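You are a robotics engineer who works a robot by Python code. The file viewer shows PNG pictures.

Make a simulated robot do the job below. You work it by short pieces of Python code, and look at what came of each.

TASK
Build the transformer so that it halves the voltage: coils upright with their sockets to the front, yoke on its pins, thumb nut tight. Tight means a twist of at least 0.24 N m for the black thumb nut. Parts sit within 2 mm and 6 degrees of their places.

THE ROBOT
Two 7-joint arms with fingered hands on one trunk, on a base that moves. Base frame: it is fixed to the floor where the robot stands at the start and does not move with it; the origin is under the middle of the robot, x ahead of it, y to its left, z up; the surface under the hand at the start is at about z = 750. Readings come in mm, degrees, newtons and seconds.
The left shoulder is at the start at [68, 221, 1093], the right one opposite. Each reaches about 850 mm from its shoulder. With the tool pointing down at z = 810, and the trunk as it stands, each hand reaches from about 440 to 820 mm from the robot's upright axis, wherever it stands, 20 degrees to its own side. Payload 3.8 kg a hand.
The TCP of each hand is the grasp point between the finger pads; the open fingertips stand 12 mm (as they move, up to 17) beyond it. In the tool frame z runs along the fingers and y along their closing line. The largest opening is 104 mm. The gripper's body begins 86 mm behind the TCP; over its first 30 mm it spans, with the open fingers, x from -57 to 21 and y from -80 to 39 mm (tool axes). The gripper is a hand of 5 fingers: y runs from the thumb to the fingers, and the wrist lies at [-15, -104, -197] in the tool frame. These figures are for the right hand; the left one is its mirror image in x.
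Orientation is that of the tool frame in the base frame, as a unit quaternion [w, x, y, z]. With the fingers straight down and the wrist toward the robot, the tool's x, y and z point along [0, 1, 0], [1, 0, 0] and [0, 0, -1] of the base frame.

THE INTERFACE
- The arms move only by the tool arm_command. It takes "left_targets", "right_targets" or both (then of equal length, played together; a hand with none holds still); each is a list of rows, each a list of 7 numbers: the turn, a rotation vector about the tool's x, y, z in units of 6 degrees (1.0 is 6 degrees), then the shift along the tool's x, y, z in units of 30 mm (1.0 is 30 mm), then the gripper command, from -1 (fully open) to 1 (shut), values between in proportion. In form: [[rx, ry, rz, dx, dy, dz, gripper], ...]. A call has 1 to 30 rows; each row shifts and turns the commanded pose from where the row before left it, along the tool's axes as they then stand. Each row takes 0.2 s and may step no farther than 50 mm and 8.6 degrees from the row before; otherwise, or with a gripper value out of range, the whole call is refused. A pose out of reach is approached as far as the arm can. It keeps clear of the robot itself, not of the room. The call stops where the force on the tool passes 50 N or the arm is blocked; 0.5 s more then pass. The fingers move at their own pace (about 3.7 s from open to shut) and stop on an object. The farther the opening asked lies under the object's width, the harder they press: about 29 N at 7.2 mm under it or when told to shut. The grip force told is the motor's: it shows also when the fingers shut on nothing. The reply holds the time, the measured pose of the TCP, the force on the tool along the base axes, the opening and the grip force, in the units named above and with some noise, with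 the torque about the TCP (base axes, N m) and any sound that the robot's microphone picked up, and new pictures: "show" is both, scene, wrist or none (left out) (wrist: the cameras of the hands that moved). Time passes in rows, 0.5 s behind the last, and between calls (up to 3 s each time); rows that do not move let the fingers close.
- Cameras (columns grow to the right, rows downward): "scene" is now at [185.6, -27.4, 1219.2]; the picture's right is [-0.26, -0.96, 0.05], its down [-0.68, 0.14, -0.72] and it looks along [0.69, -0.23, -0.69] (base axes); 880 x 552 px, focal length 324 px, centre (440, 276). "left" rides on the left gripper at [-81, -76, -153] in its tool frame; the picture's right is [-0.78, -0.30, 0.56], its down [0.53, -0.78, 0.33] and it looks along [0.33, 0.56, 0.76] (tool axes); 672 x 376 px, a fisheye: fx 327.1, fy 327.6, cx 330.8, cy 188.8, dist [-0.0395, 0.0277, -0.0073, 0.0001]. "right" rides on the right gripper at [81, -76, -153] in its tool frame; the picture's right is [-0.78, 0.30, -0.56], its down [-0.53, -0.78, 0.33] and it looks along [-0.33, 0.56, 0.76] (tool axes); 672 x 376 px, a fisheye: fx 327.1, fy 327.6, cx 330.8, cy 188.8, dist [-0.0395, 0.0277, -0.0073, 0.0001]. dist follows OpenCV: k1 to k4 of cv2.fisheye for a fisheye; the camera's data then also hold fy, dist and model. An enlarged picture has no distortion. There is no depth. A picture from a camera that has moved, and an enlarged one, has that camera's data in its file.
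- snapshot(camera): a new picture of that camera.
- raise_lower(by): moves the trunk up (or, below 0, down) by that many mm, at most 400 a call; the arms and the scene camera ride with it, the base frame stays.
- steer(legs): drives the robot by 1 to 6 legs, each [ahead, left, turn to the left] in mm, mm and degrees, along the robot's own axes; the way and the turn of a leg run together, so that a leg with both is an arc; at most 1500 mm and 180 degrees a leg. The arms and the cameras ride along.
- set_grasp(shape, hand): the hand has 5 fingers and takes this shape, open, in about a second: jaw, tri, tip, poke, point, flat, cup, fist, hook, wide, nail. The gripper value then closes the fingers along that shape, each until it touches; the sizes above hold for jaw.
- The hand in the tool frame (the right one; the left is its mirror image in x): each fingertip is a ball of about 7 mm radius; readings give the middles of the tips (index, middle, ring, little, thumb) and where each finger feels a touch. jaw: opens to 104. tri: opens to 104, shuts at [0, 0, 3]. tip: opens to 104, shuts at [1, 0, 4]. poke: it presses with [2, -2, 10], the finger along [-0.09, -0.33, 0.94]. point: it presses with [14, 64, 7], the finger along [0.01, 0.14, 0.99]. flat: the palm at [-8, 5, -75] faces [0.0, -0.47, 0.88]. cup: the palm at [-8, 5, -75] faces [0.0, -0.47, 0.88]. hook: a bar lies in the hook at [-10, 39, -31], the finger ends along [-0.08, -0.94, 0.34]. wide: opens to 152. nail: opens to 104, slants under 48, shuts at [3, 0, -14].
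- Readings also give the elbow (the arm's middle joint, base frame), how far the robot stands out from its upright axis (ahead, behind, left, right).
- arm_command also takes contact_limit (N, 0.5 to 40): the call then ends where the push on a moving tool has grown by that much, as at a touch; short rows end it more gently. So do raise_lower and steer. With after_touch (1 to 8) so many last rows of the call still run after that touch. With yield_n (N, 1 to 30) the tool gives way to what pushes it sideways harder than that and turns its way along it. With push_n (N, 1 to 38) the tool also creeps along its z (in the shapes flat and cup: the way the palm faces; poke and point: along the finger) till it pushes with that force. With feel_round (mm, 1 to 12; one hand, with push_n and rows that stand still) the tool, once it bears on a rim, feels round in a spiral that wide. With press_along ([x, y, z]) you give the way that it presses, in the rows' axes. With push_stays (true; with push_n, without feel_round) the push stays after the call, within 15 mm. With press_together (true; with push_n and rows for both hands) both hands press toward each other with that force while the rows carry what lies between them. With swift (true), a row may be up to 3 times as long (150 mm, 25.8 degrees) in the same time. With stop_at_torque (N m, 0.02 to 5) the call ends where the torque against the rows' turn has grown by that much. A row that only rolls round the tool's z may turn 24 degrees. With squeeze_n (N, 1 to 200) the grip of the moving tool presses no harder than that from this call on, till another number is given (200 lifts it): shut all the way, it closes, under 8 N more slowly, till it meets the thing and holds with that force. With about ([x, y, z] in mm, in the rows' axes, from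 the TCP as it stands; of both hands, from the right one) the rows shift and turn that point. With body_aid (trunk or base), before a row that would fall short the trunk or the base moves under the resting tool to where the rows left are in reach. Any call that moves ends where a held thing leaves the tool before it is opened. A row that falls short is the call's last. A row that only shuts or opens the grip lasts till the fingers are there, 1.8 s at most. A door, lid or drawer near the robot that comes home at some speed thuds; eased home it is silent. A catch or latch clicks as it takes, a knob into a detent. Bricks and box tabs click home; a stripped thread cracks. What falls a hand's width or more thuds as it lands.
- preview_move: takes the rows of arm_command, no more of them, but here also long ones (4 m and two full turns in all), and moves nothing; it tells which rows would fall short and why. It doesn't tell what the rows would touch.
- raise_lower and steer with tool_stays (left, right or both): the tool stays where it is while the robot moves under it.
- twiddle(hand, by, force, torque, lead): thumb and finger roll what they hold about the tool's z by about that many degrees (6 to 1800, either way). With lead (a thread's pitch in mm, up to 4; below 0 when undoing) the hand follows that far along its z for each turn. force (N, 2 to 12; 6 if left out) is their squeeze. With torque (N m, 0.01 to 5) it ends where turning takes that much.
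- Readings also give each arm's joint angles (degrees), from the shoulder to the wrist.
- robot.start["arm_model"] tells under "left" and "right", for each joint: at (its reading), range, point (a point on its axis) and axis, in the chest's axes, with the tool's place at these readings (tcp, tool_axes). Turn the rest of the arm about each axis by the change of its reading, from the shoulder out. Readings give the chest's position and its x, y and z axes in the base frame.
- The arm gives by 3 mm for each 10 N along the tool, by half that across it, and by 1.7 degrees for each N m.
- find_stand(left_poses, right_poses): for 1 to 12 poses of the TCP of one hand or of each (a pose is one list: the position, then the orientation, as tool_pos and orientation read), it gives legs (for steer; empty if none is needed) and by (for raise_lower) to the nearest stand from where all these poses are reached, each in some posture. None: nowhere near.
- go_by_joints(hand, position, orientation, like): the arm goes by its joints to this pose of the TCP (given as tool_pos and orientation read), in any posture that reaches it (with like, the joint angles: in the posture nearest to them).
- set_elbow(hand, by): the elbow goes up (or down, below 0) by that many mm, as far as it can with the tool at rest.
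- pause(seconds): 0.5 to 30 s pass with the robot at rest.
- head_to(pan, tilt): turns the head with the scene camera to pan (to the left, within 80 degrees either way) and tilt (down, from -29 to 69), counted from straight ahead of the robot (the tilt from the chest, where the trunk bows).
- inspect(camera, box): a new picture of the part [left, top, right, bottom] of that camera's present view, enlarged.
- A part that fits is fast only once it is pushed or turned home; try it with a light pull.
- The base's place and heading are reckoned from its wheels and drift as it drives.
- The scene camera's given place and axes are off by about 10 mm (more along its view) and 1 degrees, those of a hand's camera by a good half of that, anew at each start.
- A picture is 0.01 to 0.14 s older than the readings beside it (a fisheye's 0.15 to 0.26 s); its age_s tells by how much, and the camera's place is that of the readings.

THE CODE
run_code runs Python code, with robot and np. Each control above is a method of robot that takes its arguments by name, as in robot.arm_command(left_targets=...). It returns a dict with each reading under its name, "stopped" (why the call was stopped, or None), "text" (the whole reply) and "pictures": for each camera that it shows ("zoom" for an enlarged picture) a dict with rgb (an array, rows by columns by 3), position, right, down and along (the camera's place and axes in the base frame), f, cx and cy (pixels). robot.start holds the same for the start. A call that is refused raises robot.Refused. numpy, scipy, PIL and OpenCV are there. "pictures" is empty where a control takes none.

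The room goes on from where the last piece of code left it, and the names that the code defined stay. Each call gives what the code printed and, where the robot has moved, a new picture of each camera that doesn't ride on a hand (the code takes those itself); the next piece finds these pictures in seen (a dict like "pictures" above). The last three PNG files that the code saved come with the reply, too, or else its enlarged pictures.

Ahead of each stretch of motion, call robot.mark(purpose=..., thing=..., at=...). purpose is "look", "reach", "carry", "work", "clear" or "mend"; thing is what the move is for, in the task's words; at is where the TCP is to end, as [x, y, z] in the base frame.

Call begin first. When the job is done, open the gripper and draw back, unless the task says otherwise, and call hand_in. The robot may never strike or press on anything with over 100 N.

Request:
begin()

```text
The code runs in /workdir/runs/start0.
time: 0.0
left_tool_pos: [492.0, -71.0, 1041.3]
left_orientation: [0.0, 0.707, 0.707, 0.0]
left_contact_force: [-0.4, -0.4, 0.9]
left_moment: [0.01, 0.02, -0.01]
left_gripper_width: 103.8
left_finger_force: 0.2
left_shape: jaw
left_fingertips: [[-5.4, 58.0, 2.6], [10.8, 59.1, 3.4], [27.7, 60.2, -0.2], [42.8, 57.3, -19.0], [-0.1, -59.1, 2.1]]
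left_joint angles: [94.0, 5.5, -58.3, 99.3, 44.9, -115.2, 70.1]
left_elbow: [360.0, 225.6, 1066.0]
right_tool_pos: [394.5, -397.6, 1069.5]
right_orientation: [0.0, 0.707, 0.707, 0.0]
right_contact_force: [0.2, -0.5, 0.6]
right_moment: [0.01, -0.03, 0.0]
right_gripper_width: 103.8
right_finger_force: 0.1
right_shape: jaw
right_fingertips: [[6.7, 58.0, 3.0], [-10.8, 59.5, 4.5], [-28.1, 58.7, 0.8], [-43.2, 56.6, -19.3], [0.4, -59.4, 0.9]]
right_joint angles: [61.0, 124.1, -28.8, 124.9, 112.3, -61.2, 16.8]
right_elbow: [-29.1, -470.6, 1209.7]
trunk travel left (down, up): [-176.0, 280.0]
robot x, y, heading: [-0.6, 0.7, -0.2]
stands out: [568.0, 321.0, 292.0, 544.0]
chest position: [29.4, -1.6, 1100.8]
chest axes: [[0.9789, 0.0, -0.2044], [0.0, 1.0, 0.0001], [0.2044, -0.0001, 0.9789]]
head pan, tilt: [-15.4, 32.2]
at 0 s; pictures: scene
```

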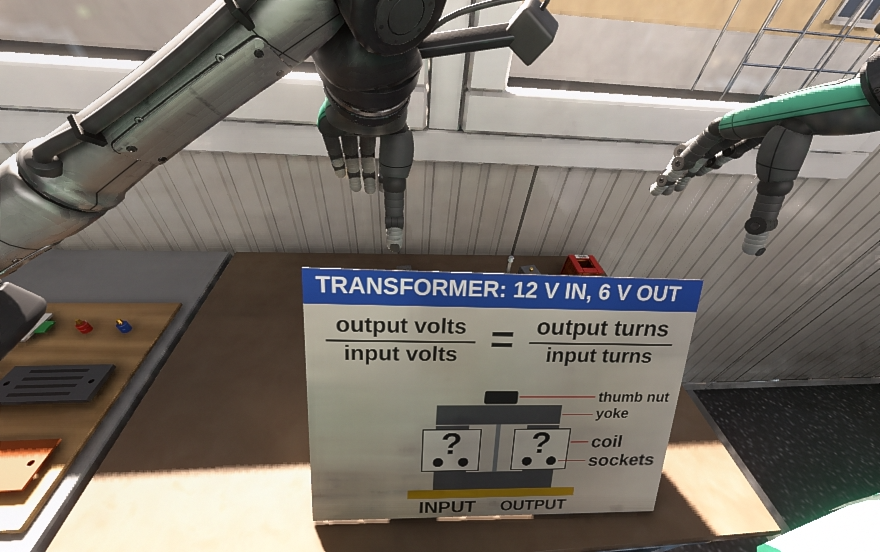

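```python
import numpy as np, cv2
from PIL import Image
print(robot.start.keys())
print(robot.start['arm_model'])
for c in ['scene','left','right']:
    r=robot.snapshot(camera=c)
    for k,p in r['pictures'].items():
        print(k,{a:b for a,b in p.items() if a!='rgb'})
        Image.fromarray(p['rgb']).resize((p['rgb'].shape[1]*2,p['rgb'].shape[0]*2),Image.LANCZOS).save(f'{c}.png')
```

```text
dict_keys(['stopped', 'text', 'time', 'left_tool_pos', 'left_orientation', 'left_contact_force', 'left_moment', 'left_gripper_width', 'left_finger_force', 'left_shape', 'left_fingertips', 'left_joint angles', 'left_elbow', 'right_tool_pos', 'right_orientation', 'right_contact_force', 'right_moment', 'right_gripper_width', 'right_finger_force', 'right_shape', 'right_fingertips', 'right_joint angles', 'right_elbow', 'trunk travel left (down, up)', 'robot x, y, heading', 'stands out', 'chest position', 'chest axes', 'head pan, tilt', 'pictures', 'arm_model'])
{'left': {'at': [93.98, 5.54, -58.28, 99.34, 44.93, -115.17, 70.09], 'range': [[-66.0, 170.0], [-23.0, 147.0], [-147.0, 147.0], [2.0, 144.0], [-164.0, 164.0], [-115.0, 115.0], [-172.0, 172.0]], 'point': [[39.7, 152.2, 0.2], [39.7, 221.2, 0.2], [126.7, 229.7, 6.3], [331.0, 224.4, 36.1], [348.0, 133.8, 94.4], [322.0, -56.0, 208.6], [363.4, -55.9, 172.4]], 'axis': [[0.0, -1.0, 0.0001], [-0.0696, 0.0001, 0.9976], [-0.9929, -0.0966, -0.0692], [0.1099, -0.5235, -0.8449], [0.1164, 0.851, -0.5121], [-0.6194, -0.3409, -0.7072], [-0.7522, -0.0003, 0.659]], 'slides': [False, False, False, False, False, False, False], 'tcp': [464.5, -70.9, 36.9], 'tool_axes': [[-0.0005, 1.0, 0.0], [0.9789, 0.0005, 0.2042], [0.2042, 0.0, -0.9789]]}, 'right': {'at': [61.0, 124.12, -28.8, 124.94, 112.29, -61.22, 16.76], 'range': [[-66.0, 170.0], [-23.0, 147.0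], [-147.0, 147.0], [2.0, 144.0], [-164.0, 164.0], [-115.0, 115.0], [-172.0, 172.0]], 'point': [[39.7, -151.9, 0.2], [39.7, -221.0, 0.2], [-3.3, -293.5, 24.1], [-80.7, -470.7, 96.6], [16.5, -468.8, 145.9], [220.6, -412.5, 215.9], [262.0, -412.5, 179.7]], 'axis': [[0.0, -1.0, 0.0001], [-0.4846, -0.0001, -0.8747], [-0.4907, -0.8278, 0.2719], [-0.401, 0.4917, 0.7729], [0.9152, 0.2526, 0.3141], [0.1899, -0.9576, 0.2168], [0.7523, 0.0, -0.6589]], 'slides': [False, False, False, False, False, False, False], 'tcp': [363.2, -397.5, 44.2], 'tool_axes': [[0.0002, 1.0, 0.0002], [0.9789, -0.0002, 0.2043], [0.2043, 0.0001, -0.9789]]}}
scene {'position': array([ 185.6,  -27.4, 1219.2]), 'right': array([-0.2604, -0.964 ,  0.0542]), 'down': array([-0.6757,  0.1418, -0.7234]), 'along': array([ 0.6896, -0.225 , -0.6883]), 'f': 323.6, 'cx': 440.0, 'cy': 276.0, 'age_s': 0.022}
left {'position': array([ 415.1, -151.8, 1194.1]), 'right': array([-0.2968, -0.7762, -0.5563]), 'down': array([-0.777 ,  0.5349, -0.3318]), 'along': array([ 0.5551,  0.3337, -0.7619]), 'f': 327.1, 'cx': 330.8, 'cy': 188.8, 'fy': 327.6, 'dist': array([-0.0395,  0.0277, -0.0073,  0.0001]), 'model': 'fisheye', 'age_s': 0.185}
right {'position': array([ 318.1, -316.8, 1223.5]), 'right': array([ 0.2958, -0.7765,  0.5564]), 'down': array([-0.7769, -0.5344, -0.3328]), 'along': array([ 0.5558, -0.3338, -0.7613]), 'f': 327.1, 'cx': 330.8, 'cy': 188.8, 'fy': 327.6, 'dist': array([-0.0395,  0.0277, -0.0073,  0.0001]), 'model': 'fisheye', 'age_s': 0.216}
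at 0 s; pictures: scene.png, left.png, right.png
```

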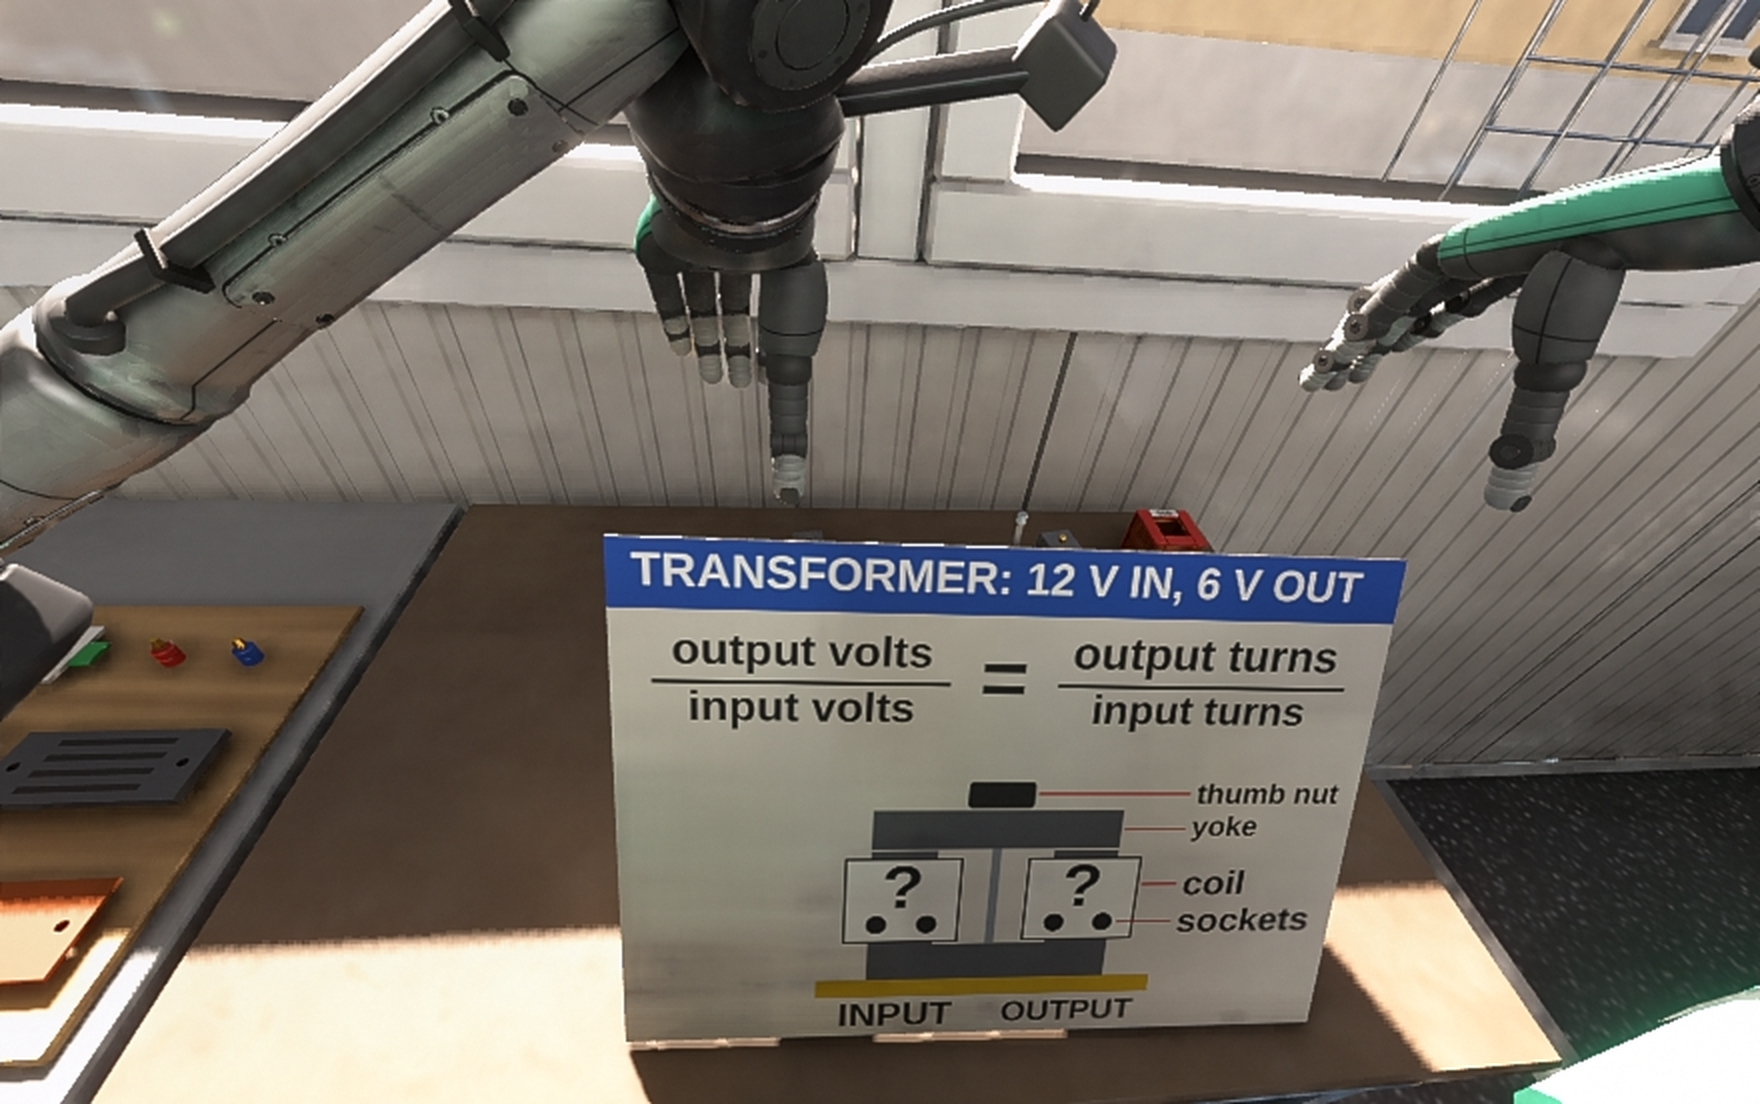

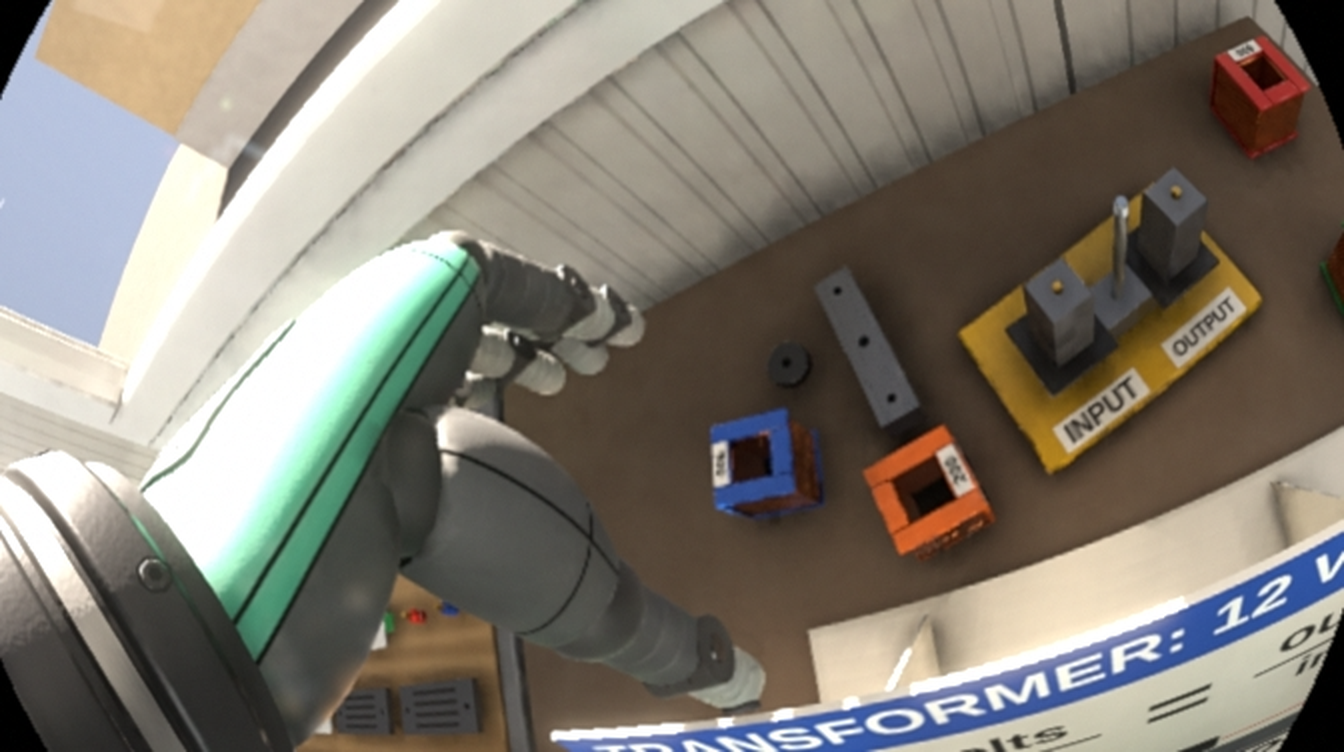

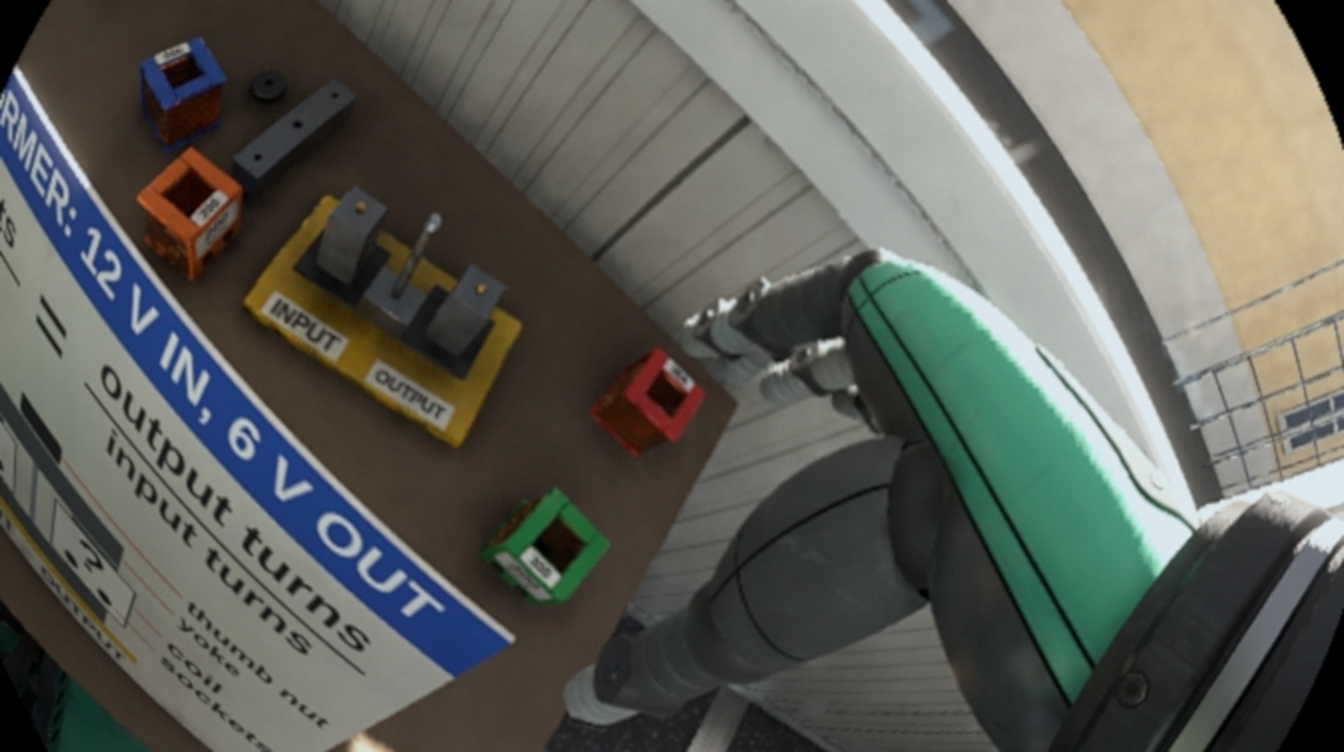

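```python
P0={}
for c in ['scene','left','right']:
    P0[c]=robot.snapshot(camera=c)['pictures'][c]
def zoom(cam,box,name=None):
    r=robot.inspect(camera=cam,box=[int(b) for b in box])
    p=r['pictures']['zoom']
    if name: Image.fromarray(p['rgb']).save(name+'.png')
    return p
Z={}
Z['l_blue']=zoom('left',[345,120,510,285],'a')
Z['r_red']=zoom('right',[230,160,380,310],'b')
Z['l_red']=zoom('left',[590,5,670,85],'c')
for k,p in Z.items(): print(k,p['rgb'].shape,{a:b for a,b in p.items() if a!='rgb'})
```

```text
l_blue (672, 672, 3) {'position': array([ 415.1, -151.8, 1194.1]), 'right': array([-0.2968, -0.7762, -0.5563]), 'down': array([-0.777 ,  0.5349, -0.3318]), 'along': array([ 0.5551,  0.3337, -0.7619]), 'f': 1124.1, 'cx': -48.9, 'cy': 278.3, 'age_s': 0.185}
r_red (672, 672, 3) {'position': array([ 318.1, -316.8, 1223.5]), 'right': array([ 0.2958, -0.7765,  0.5564]), 'down': array([-0.7769, -0.5344, -0.3328]), 'along': array([ 0.5558, -0.3338, -0.7613]), 'f': 1351.4, 'cx': 455.7, 'cy': 124.0, 'age_s': 0.216}
l_red (672, 672, 3) {'position': array([ 415.1, -151.8, 1194.1]), 'right': array([-0.2968, -0.7762, -0.5563]), 'down': array([-0.777 ,  0.5349, -0.3318]), 'along': array([ 0.5551,  0.3337, -0.7619]), 'f': 393.8, 'cx': -172.8, 'cy': 844.5, 'age_s': 0.185}
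at 0 s; pictures: a.png, b.png, c.png
```

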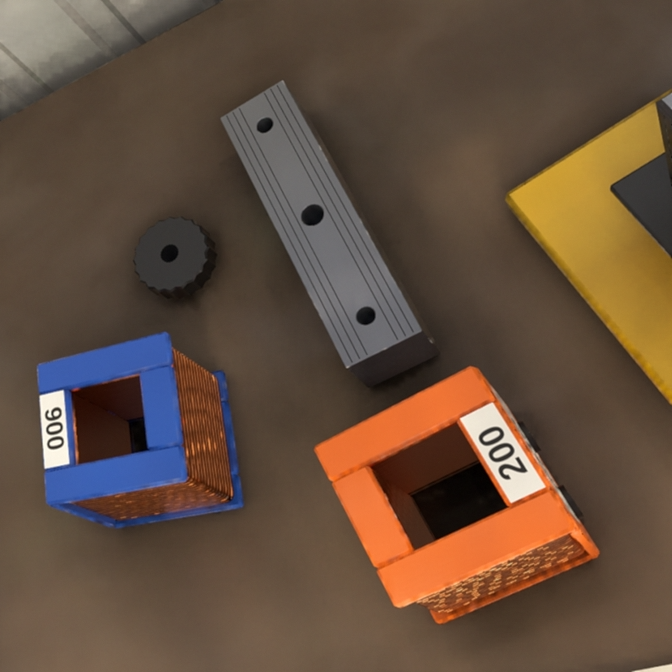

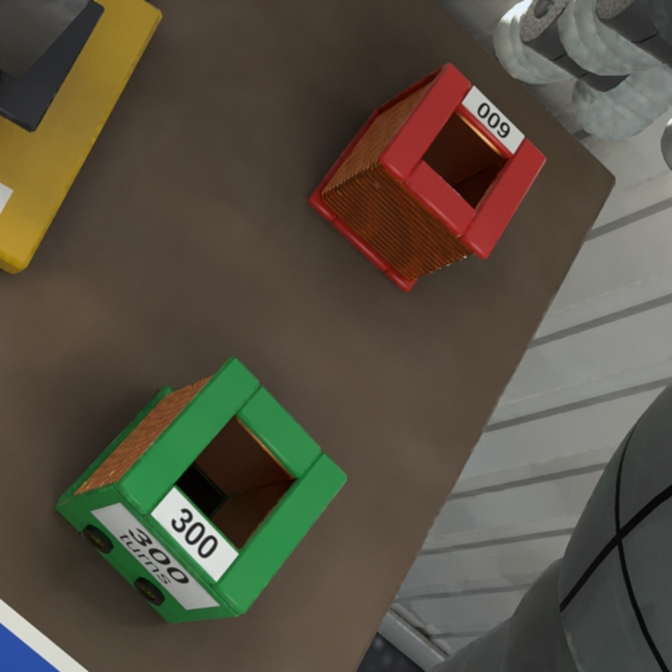

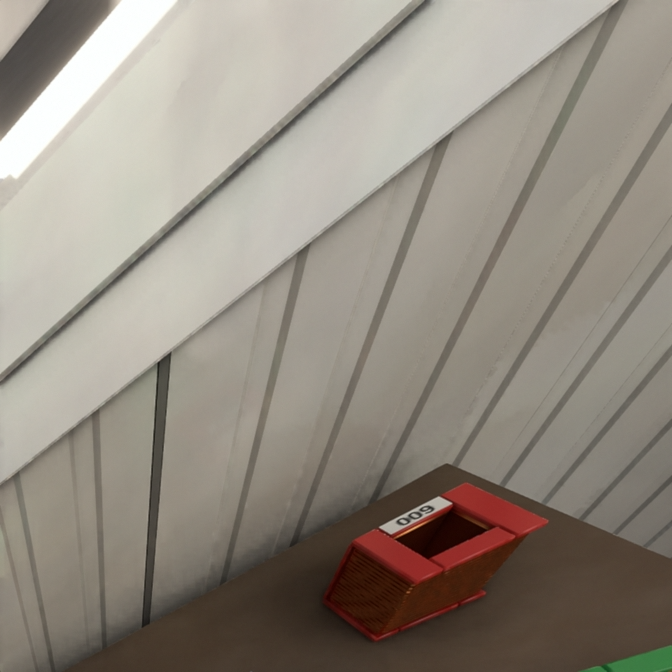

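```python
Z['l_core']=zoom('left',[475,75,640,240],'a')
Z['r_core']=zoom('right',[115,80,270,235],'b')
Z['r_blue']=zoom('right',[60,10,190,140],'c')
for k,p in Z.items(): print(k,p['rgb'].shape,p['f'],p['cx'],p['cy'])
```

```text
l_blue (672, 672, 3) 1124.1 -48.9 278.3
r_red (672, 672, 3) 1351.4 455.7 124.0
l_red (672, 672, 3) 393.8 -172.8 844.5
l_core (672, 672, 3) 625.2 -298.4 438.6
r_core (672, 672, 3) 1046.0 869.5 465.8
r_blue (672, 672, 3) 776.9 1034.6 739.7
at 0 s; pictures: a.png, b.png, c.png
```

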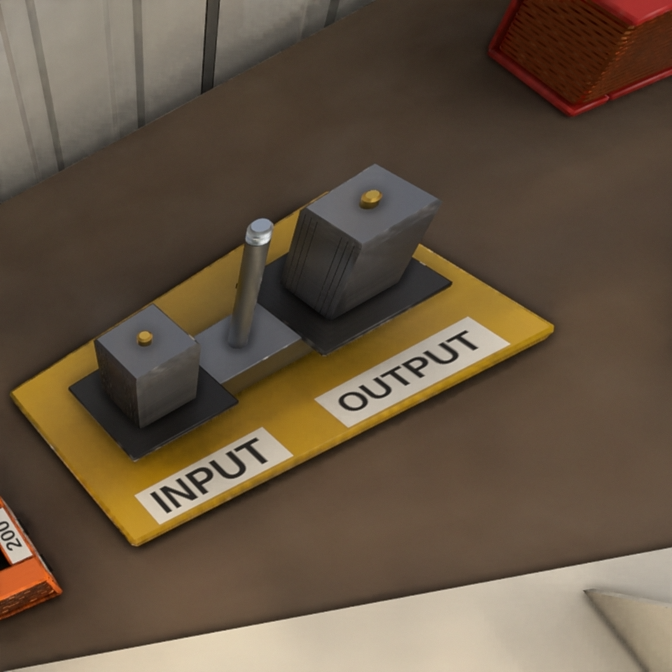

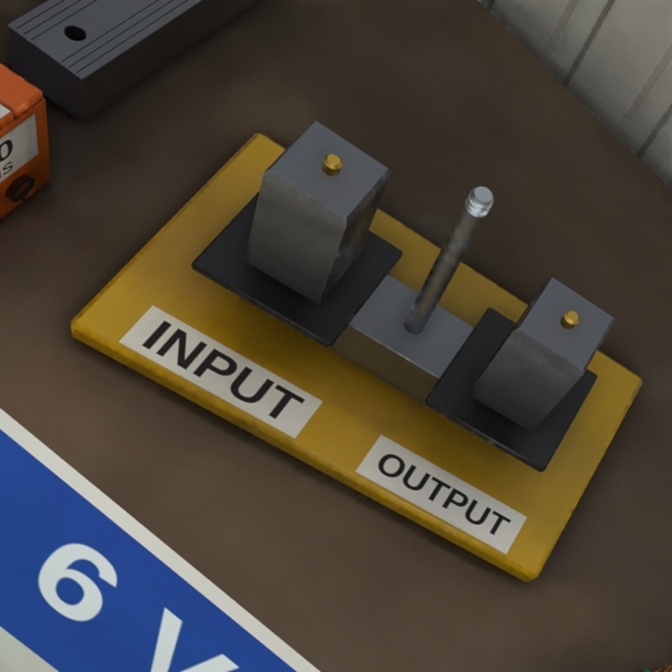

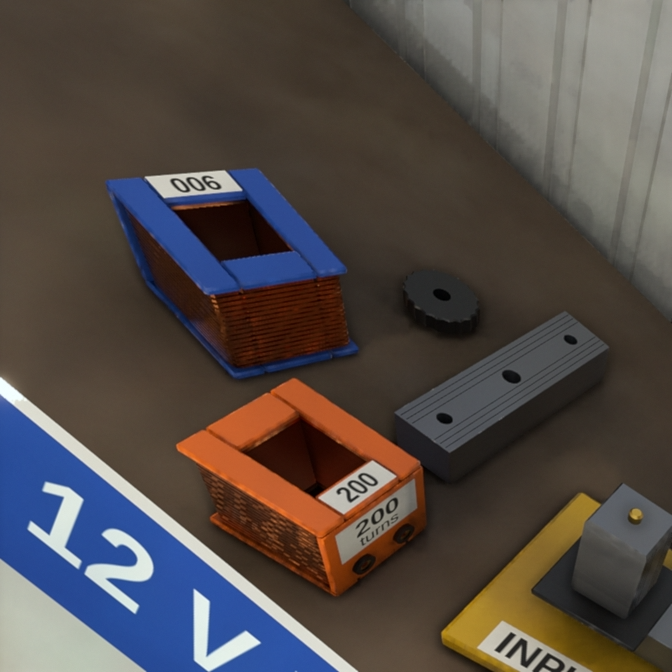

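```python
from scipy.spatial.transform import Rotation as Rot
from scipy.optimize import least_squares
np.set_printoptions(precision=2,suppress=True,linewidth=160)
def camR(p):
    M=np.array([p['right'],p['down'],p['along']]).T
    u,s,vt=np.linalg.svd(M); return u@vt
def ray_c(p,uv):
    u,v=uv
    if p.get('model')=='fisheye':
        x=(u-p['cx'])/p['f']; y=(v-p['cy'])/p['fy']; td=np.hypot(x,y); k=p['dist']; t=td
        for _ in range(20): t=td/(1+k[0]*t**2+k[1]*t**4+k[2]*t**6+k[3]*t**8)
        d=np.array([np.sin(t)*x/td,np.sin(t)*y/td,np.cos(t)])
    else:
        d=np.array([(u-p['cx'])/p['f'],(v-p['cy'])/p['f'],1.])
    return d/np.linalg.norm(d)
def ray(p,uv): return np.array(p['position'],float),camR(p)@ray_c(p,uv)
def proj(p,X):
    c=camR(p).T@(np.array(X,float)-p['position'])
    if p.get('model')=='fisheye':
        r=np.hypot(c[0],c[1]); t=np.arctan2(r,c[2]); k=p['dist']; td=t*(1+k[0]*t**2+k[1]*t**4+k[2]*t**6+k[3]*t**8)
        return np.array([p['cx']+p['f']*td*c[0]/r,p['cy']+p['fy']*td*c[1]/r])
    return np.array([p['cx']+p['f']*c[0]/c[2],p['cy']+p['f']*c[1]/c[2]])
def tri(*obs):
    A=np.zeros((3,3));b=np.zeros(3);rs=[ray(p,uv) for p,uv in obs]
    for o,d in rs:
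        M=np.eye(3)-np.outer(d,d);A+=M;b+=M@o
    X=np.linalg.solve(A,b)
    return X,[round(float(np.linalg.norm(np.cross(X-o,d))),1) for o,d in rs]
def onz(p,uv,z):
    o,d=ray(p,uv); return o+d*(z-o[2])/d[2]
pts={
'pinI':[('l_core',(145,336)),('r_core',(333,161))],
'pinO':[('l_core',(373,196)),('r_core',(571,317))],
'rod':[('l_core',(260,227)),('r_core',(482,196))],
'plateFL':[('l_core',(134,541)),('r_core',(72,323))],
'plateFR':[('l_core',(554,326)),('r_core',(535,576))],
'plateBL':[('l_core',(11,393)),('r_core',(258,133))],
'I_BL':[('l_core',(95,341)),('r_core',(316,121))],
'I_BR':[('l_core',(153,304)),('r_core',(389,170))],
'I_FR':[('l_core',(199,344)),('r_core',(345,221))],
'I_FL':[('l_core',(136,381)),('r_core',(265,172))],
'O_BL':[('l_core',(302,210)),('r_core',(553,278))],
'O_BR':[('l_core',(376,164)),('r_core',(613,317))],
'O_FR':[('l_core',(441,200)),('r_core',(581,369))],
'O_FL':[('l_core',(361,246)),('r_core',(518,330))],
'padI_FL':[('l_core',(133,458)),('r_core',(193,265))],
'padI_FR':[('l_core',(239,400)),('r_core',(331,344))],
'padO_FL':[('l_core',(324,352)),('r_core',(426,400))],
'padO_FR':[('l_core',(452,282)),('r_core',(544,468))],
'nut':[('l_blue',(169,253)),('r_blue',(441,294))],
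'yk1':[('l_blue',(265,124)),('r_blue',(570,339))],
'yk0':[('l_blue',(312,214)),('r_blue',(511,376))],
'yk2':[('l_blue',(366,315)),('r_blue',(444,418))],
'ykA':[('l_blue',(221,117)),('r_blue',(565,311))],
'ykB':[('l_blue',(283,80)),('r_blue',(610,347))],
'ykC':[('l_blue',(423,330)),('r_blue',(446,453))],
'ykD':[('l_blue',(347,367)),('r_blue',(395,412))],
'redA':[('l_red',(352,539)),('r_red',(450,63))],
'redB':[('l_red',(467,483)),('r_red',(547,157))],
'redC':[('l_red',(549,521)),('r_red',(485,258))],
'redD':[('l_red',(416,582)),('r_red',(380,163))],
}
for k,o in pts.items(): print(k,*tri(*[(Z[n],uv) for n,uv in o]))
print('signTL',tri((P0['scene'],(302,267)),(P0['left'],(276,368))))
print('signTR',tri((P0['scene'],(703,280)),(P0['right'],(257,319))))
print('signBL',onz(P0['scene'],(313,520),750),onz(P0['scene'],(654,511),750))
print('table',onz(P0['scene'],(233,252),750),onz(Z['r_red'],(615,178),750),onz(P0['scene'],(781,530),750))
print('signfoot',onz(P0['left'],(404,315),750),onz(P0['left'],(671,214),750))
```

```text
pinI [ 547.86 -237.69  880.25] [1.7, 1.7]
pinO [ 550.88 -331.93  878.22] [2.3, 2.3]
rod [ 550.27 -284.71  909.9 ] [1.9, 1.9]
plateFL [ 488.82 -190.07  783.79] [2.6, 2.6]
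plateFR [ 494.48 -382.97  779.15] [3.4, 3.4]
plateBL [ 601.6  -187.33  784.61] [1.4, 1.4]
I_BL [ 562.12 -223.33  873.18] [1.2, 1.2]
I_BR [ 562.52 -251.27  873.59] [1.7, 1.7]
I_FR [ 534.13 -251.85  874.22] [2.0, 2.0]
I_FL [ 533.44 -223.77  873.96] [2.1, 2.1]
O_BL [ 566.51 -318.55  869.52] [1.7, 1.7]
O_BR [ 565.05 -345.31  873.19] [2.0, 2.0]
O_FR [ 536.73 -345.48  873.87] [2.4, 2.4]
O_FL [ 537.76 -318.97  870.77] [2.3, 2.3]
padI_FL [ 520.8  -212.    811.32] [2.5, 2.5]
padI_FR [ 521.87 -265.39  812.14] [2.3, 2.3]
padO_FL [ 523.66 -305.49  810.22] [2.6, 2.6]
padO_FR [ 525.02 -359.1   809.95] [2.5, 2.5]
nut [654.34 -71.9  792.65] [0.5, 0.5]
yk1 [ 673.59 -132.08  803.8 ] [0.6, 0.6]
yk0 [ 627.92 -128.55  803.24] [1.0, 1.0]
yk2 [ 581.56 -125.39  803.42] [1.4, 1.4]
ykA [ 688.74 -119.14  803.67] [0.4, 0.4]
ykB [ 688.54 -147.12  801.37] [0.2, 0.2]
ykC [ 565.62 -138.33  803.18] [2.2, 2.2]
ykD [ 568.37 -110.61  803.67] [1.2, 1.2]
redA [ 640.05 -483.73  820.15] [3.5, 3.5]
redB [ 627.77 -538.23  820.79] [2.7, 2.7]
redC [ 572.21 -526.98  820.43] [3.7, 3.7]
redD [ 583.92 -473.48  817.54] [3.8, 3.8]
signTL (array([ 443.39,   29.94, 1001.81]), [0.1, 0.1])
signTR (array([ 356.9 , -403.93,  976.14]), [4.0, 4.0])
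signBL [291.15  69.9  750.  ] [ 196.25 -329.96  750.  ]
table [820.92 239.76 750.  ] [ 691.81 -615.11  750.  ] [ 140.55 -469.41  750.  ]
signfoot [483.77   6.48 750.  ] [ 395.17 -395.14  750.  ]
at 0 s; pictures: none, as the robot has not moved
```

```python
print('wall line',tri((P0['scene'],(536,167)),(Z['l_red'],(164,357)),(P0['right'],(372,60))))
Z['s_tr']=zoom('scene',[480,200,730,357],'a')
Z['r_sign']=zoom('right',[120,210,320,376],'b')
Z['l_sign']=zoom('left',[260,250,560,376],'c')
for k in ['s_tr','r_sign','l_sign']: p=Z[k];print(k,p['rgb'].shape,p['f'],p['cx'],p['cy'])
for uv in [(233,357),(347,478),(241,615),(118,484)]: print(onz(Z['r_red'],uv,820))
```

```text
wall line (array([ 780.87, -428.23,  939.59]), [23.6, 18.6, 8.7])
s_tr (552, 880, 3) 1137.9 -140.1 267.2
r_sign (672, 672, 3) 776.5 697.5 1.4
l_sign (672, 672, 3) 528.7 133.1 65.3
[ 483.46 -448.88  820.  ]
[ 466.48 -502.61  820.  ]
[ 412.27 -485.    820.  ]
[ 430.26 -431.91  820.  ]
at 0 s; pictures: a.png, b.png, c.png
```

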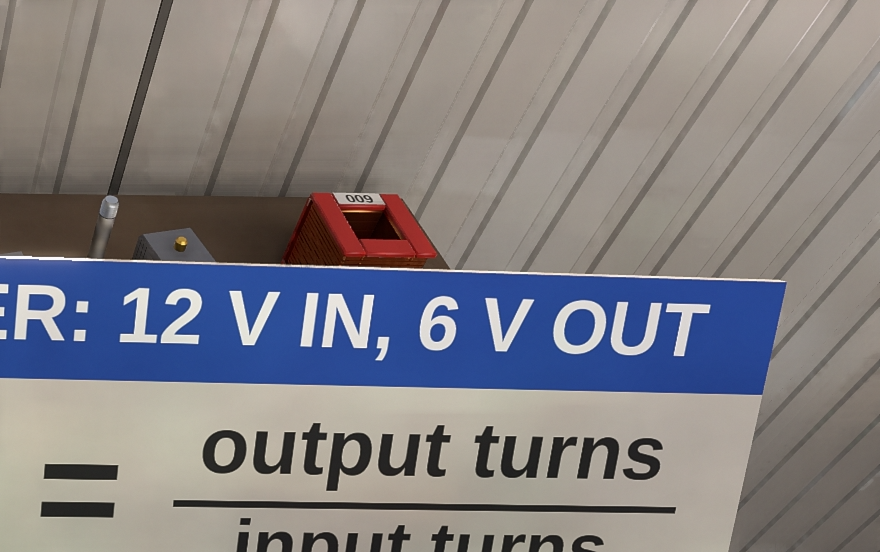

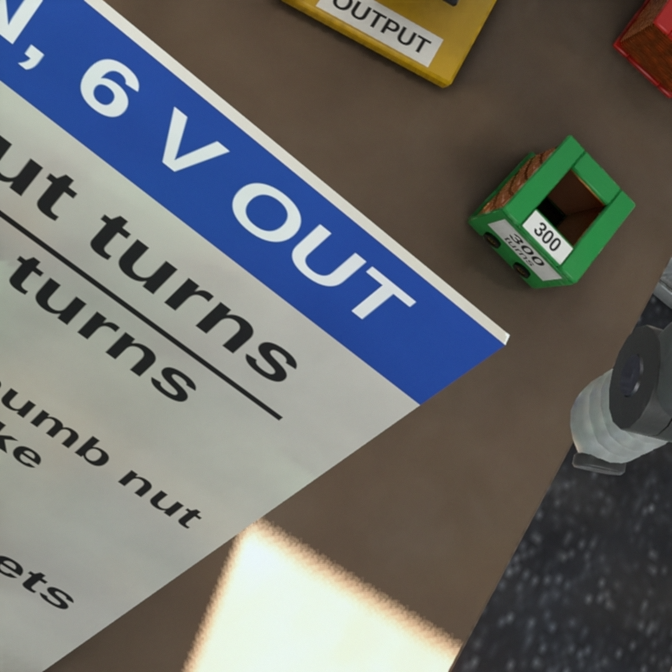

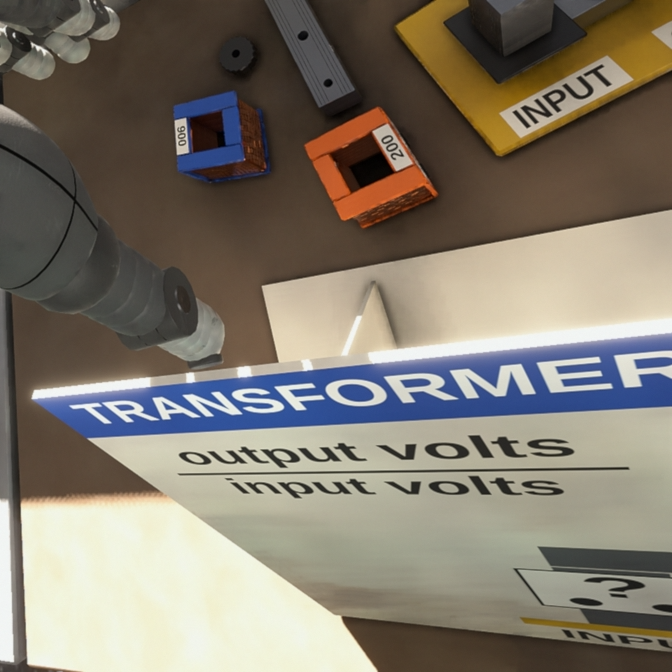

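```python
def R2(t): t=np.radians(t); return np.array([[np.cos(t),-np.sin(t)],[np.sin(t),np.cos(t)]])
PAR=dict(cx=550,cy=-285,cth=1.7,hs=47,lw=14,zt=873,zp=879,zr=910,zpad=811,pw=27,zpl=782,pb=96,pf=58,pk=55,
 rx=606,ry=-505,rth=-12,cw=28,zc=820,gx=448,gy=-467,gth=-18,ch=15,
 yx=628,yy=-128,yth=-4,yl=61,yw=14,zy=803,nx=654,ny=-72,zn=792,
 s1x=443,s1y=30,s2x=357,s2y=-404,zs=990,tx=692,ty=-615,ztab=760,s3x=291,s3y=70)
for c in ['left','right','scene']:
    for i in range(6): PAR[f'{c}{i}']=0.
SG={'FL':(-1,1),'FR':(-1,-1),'BL':(1,1),'BR':(1,-1)}
def mpt(n,q):
    def L(o,a,b,z): return np.array([*(np.array([q[o+'x'],q[o+'y']])+R2(q[o+'th'])@[a,b]),z])
    s=SG.get(n[-2:])
    if n=='pinI': return L('c',0,q['hs'],q['zp'])
    if n=='pinO': return L('c',0,-q['hs'],q['zp'])
    if n=='rod': return L('c',0,0,q['zr'])
    if n.startswith('plate'): return L('c',q['pk'] if s[0]>0 else -q['pf'],s[1]*q['pb'],q['zpl'])
    if n[:2] in('I_','O_'): return L('c',s[0]*q['lw'],s[1]*q['lw']+(q['hs'] if n[0]=='I' else -q['hs']),q['zt'])
    if n[:3] in('Ib_','Ob_'): return L('c',s[0]*q['lw'],s[1]*q['lw']+(q['hs'] if n[0]=='I' else -q['hs']),q['zpad'])
    if n[:3]=='pad': return L('c',s[0]*q['pw'],s[1]*q['pw']+(q['hs'] if n[3]=='I' else -q['hs']),q['zpad'])
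    if n[:4]=='red_': return L('r',s[0]*q['cw'],s[1]*q['cw'],q['zc'])
    if n[:4]=='grn_': return L('g',s[0]*q['cw'],s[1]*q['cw'],q['zc'])
    if n[:5]=='redh_': return L('r',s[0]*q['ch'],s[1]*q['ch'],q['zc'])
    if n[:5]=='grnh_': return L('g',s[0]*q['ch'],s[1]*q['ch'],q['zc'])
    if n[:5]=='redb_': return L('r',s[0]*q['cw'],s[1]*q['cw'],q['ztab'])
    if n[:5]=='grnb_': return L('g',s[0]*q['cw'],s[1]*q['cw'],q['ztab'])
    if n[:3]=='yk_': return L('y',s[0]*q['yl'],s[1]*q['yw'],q['zy'])
    if n[:4]=='ykb_': return L('y',s[0]*q['yl'],s[1]*q['yw'],q['ztab'])
    if n in('yk0','yk1','yk2'): return L('y',{'0':0,'1':1,'2':-1}[n[2]]*q['hs'],0,q['zy'])
    if n=='nut': return np.array([q['nx'],q['ny'],q['zn']])
    if n=='s1': return np.array([q['s1x'],q['s1y'],q['zs']])
    if n=='s2': return np.array([q['s2x'],q['s2y'],q['zs']])
    if n=='s3': return np.array([q['s3x'],q['s3y'],q['ztab']])
    if n=='tab': return np.array([q['tx'],q['ty'],q['ztab']])
    return np.array([q[n+'_x'],q[n+'_y'],q[n+'_z']])
def camof(k): return {'l':'left','r':'right','s':'scene'}[k[0]]
def corr(p,c,q=None):
    q=q or PAR
    e=np.array([q[f'{c}{i}'] for i in range(6)]);R=camR(p)
    Rn=R@Rot.from_rotvec(np.radians(e[3:])).as_matrix()
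    o=dict(p);o['position']=np.array(p['position'])+R@e[:3];o['right'],o['down'],o['along']=Rn.T
    return o
ren={'ykA':'yk_BL','ykB':'yk_BR','ykC':'yk_FR','ykD':'yk_FL','redA':'red_BL','redB':'red_BR','redC':'red_FR','redD':'red_FL'}
OBS=[(n,ren.get(k,k),uv) for k,o in pts.items() for n,uv in o]
OBS+=[('r_red','grn_BL',(233,357)),('r_red','grn_BR',(347,478)),('r_red','grn_FR',(241,615)),('r_red','grn_FL',(118,484)),
('r_red','redb_FL',(309,202)),('r_red','redb_FR',(408,293)),('r_red','tab',(615,178)),('l_red','tab',(446,464)),
('r_red','redh_BL',(454,112)),('r_red','redh_BR',(508,161)),('r_red','redh_FR',(475,210)),('r_red','redh_FL',(422,160)),
('l_blue','ykb_FR',(438,354)),('l_blue','ykb_FL',(369,387)),('r_blue','ykb_FR',(448,483)),
('s_tr','rod',(110,200)),('s_tr','pinO',(181,241)),('s_tr','O_BR',(188,229)),('s_tr','O_BL',(142,234)),('s_tr','red_BL',(311,193)),('s_tr','red_BR',(397,195)),('s_tr','red_FR',(437,253)),('s_tr','red_FL',(343,252)),
('s_tr','s2',(786,282)),('r_sign','s2',(507,345)),('l_sign','s1',(33,399)),('s_0','s1',(302,267.5)),('s_0','s3',(313,521)),('l_sign','s3',(339,615))]
Z['s_0']=P0['scene']
PRI={}
for c,s in [('left',.6),('right',.6),('scene',1)]:
    for i in range(6): PRI[f'{c}{i}']=(0,s*(7 if i<3 else .7))
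PRI['ztab']=(750,15)
def BA(show=True,sig=1.5):
    keys=list(PAR);x0=np.array([PAR[k] for k in keys],float)
    def res(x):
        q=dict(zip(keys,x));C={k:corr(Z[k],camof(k),q) for k in {o[0] for o in OBS}}
        r=[(proj(C[k],mpt(n,q))-uv)/sig for k,n,uv in OBS]
        return np.concatenate(r+[[(q[k]-m)/s for k,(m,s) in PRI.items()],(x-x0)*1e-3])
    s=least_squares(res,x0,loss='soft_l1')
    PAR.update(dict(zip(keys,s.x)));sd=np.sqrt(np.diag(np.linalg.inv(s.jac.T@s.jac)))
    r=s.fun[:2*len(OBS)].reshape(-1,2)*sig
    if show:
        print('rms',np.sqrt((r**2).mean()));print('  '.join(f'{k}={v:.1f}({d:.1f})' for k,v,d in zip(keys,s.x,sd)))
        for o,e in zip(OBS,r):
            if np.linalg.norm(e)>4: print(o,e)
BA()
```

```text
rms 0.9285419712214635
cx=552.2(5.5)  cy=-285.5(3.6)  cth=1.1(0.4)  hs=48.2(1.1)  lw=14.3(0.3)  zt=861.0(7.7)  zp=867.1(7.6)  zr=900.2(6.9)  zpad=796.3(9.1)  pw=27.4(0.6)  zpl=764.5(9.8)  pb=99.3(2.2)  pf=59.1(1.4)  pk=58.3(1.7)  rx=605.7(7.0)  ry=-508.7(7.2)  rth=-11.5(0.5)  cw=28.7(0.7)  zc=810.1(8.9)  gx=450.2(4.5)  gy=-472.3(6.3)  gth=-17.8(0.6)  ch=14.6(0.4)  yx=637.0(7.3)  yy=-123.9(4.4)  yth=-4.6(0.4)  yl=63.0(1.5)  yw=14.5(0.4)  zy=782.3(9.6)  nx=667.0(8.3)  ny=-63.7(5.5)  zn=768.4(10.5)  s1x=440.1(4.1)  s1y=19.5(6.5)  s2x=346.3(3.6)  s2y=-392.6(4.7)  zs=1017.2(4.9)  tx=686.0(8.8)  ty=-612.5(9.4)  ztab=753.2(10.1)  s3x=291.5(4.4)  s3y=52.4(7.3)  left0=-1.2(3.7)  left1=2.1(3.3)  left2=1.2(3.5)  left3=-0.0(0.3)  left4=-0.1(0.2)  left5=0.8(0.3)  right0=-0.1(3.5)  right1=-0.2(3.3)  right2=3.6(3.7)  right3=-0.3(0.3)  right4=-0.0(0.2)  right5=-0.3(0.3)  scene0=9.3(4.9)  scene1=-4.5(4.5)  scene2=-15.2(6.0)  scene3=1.6(0.3)  scene4=0.7(0.3)  scene5=-1.0(0.3)
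at 0 s; pictures: none, as the robot has not moved
```

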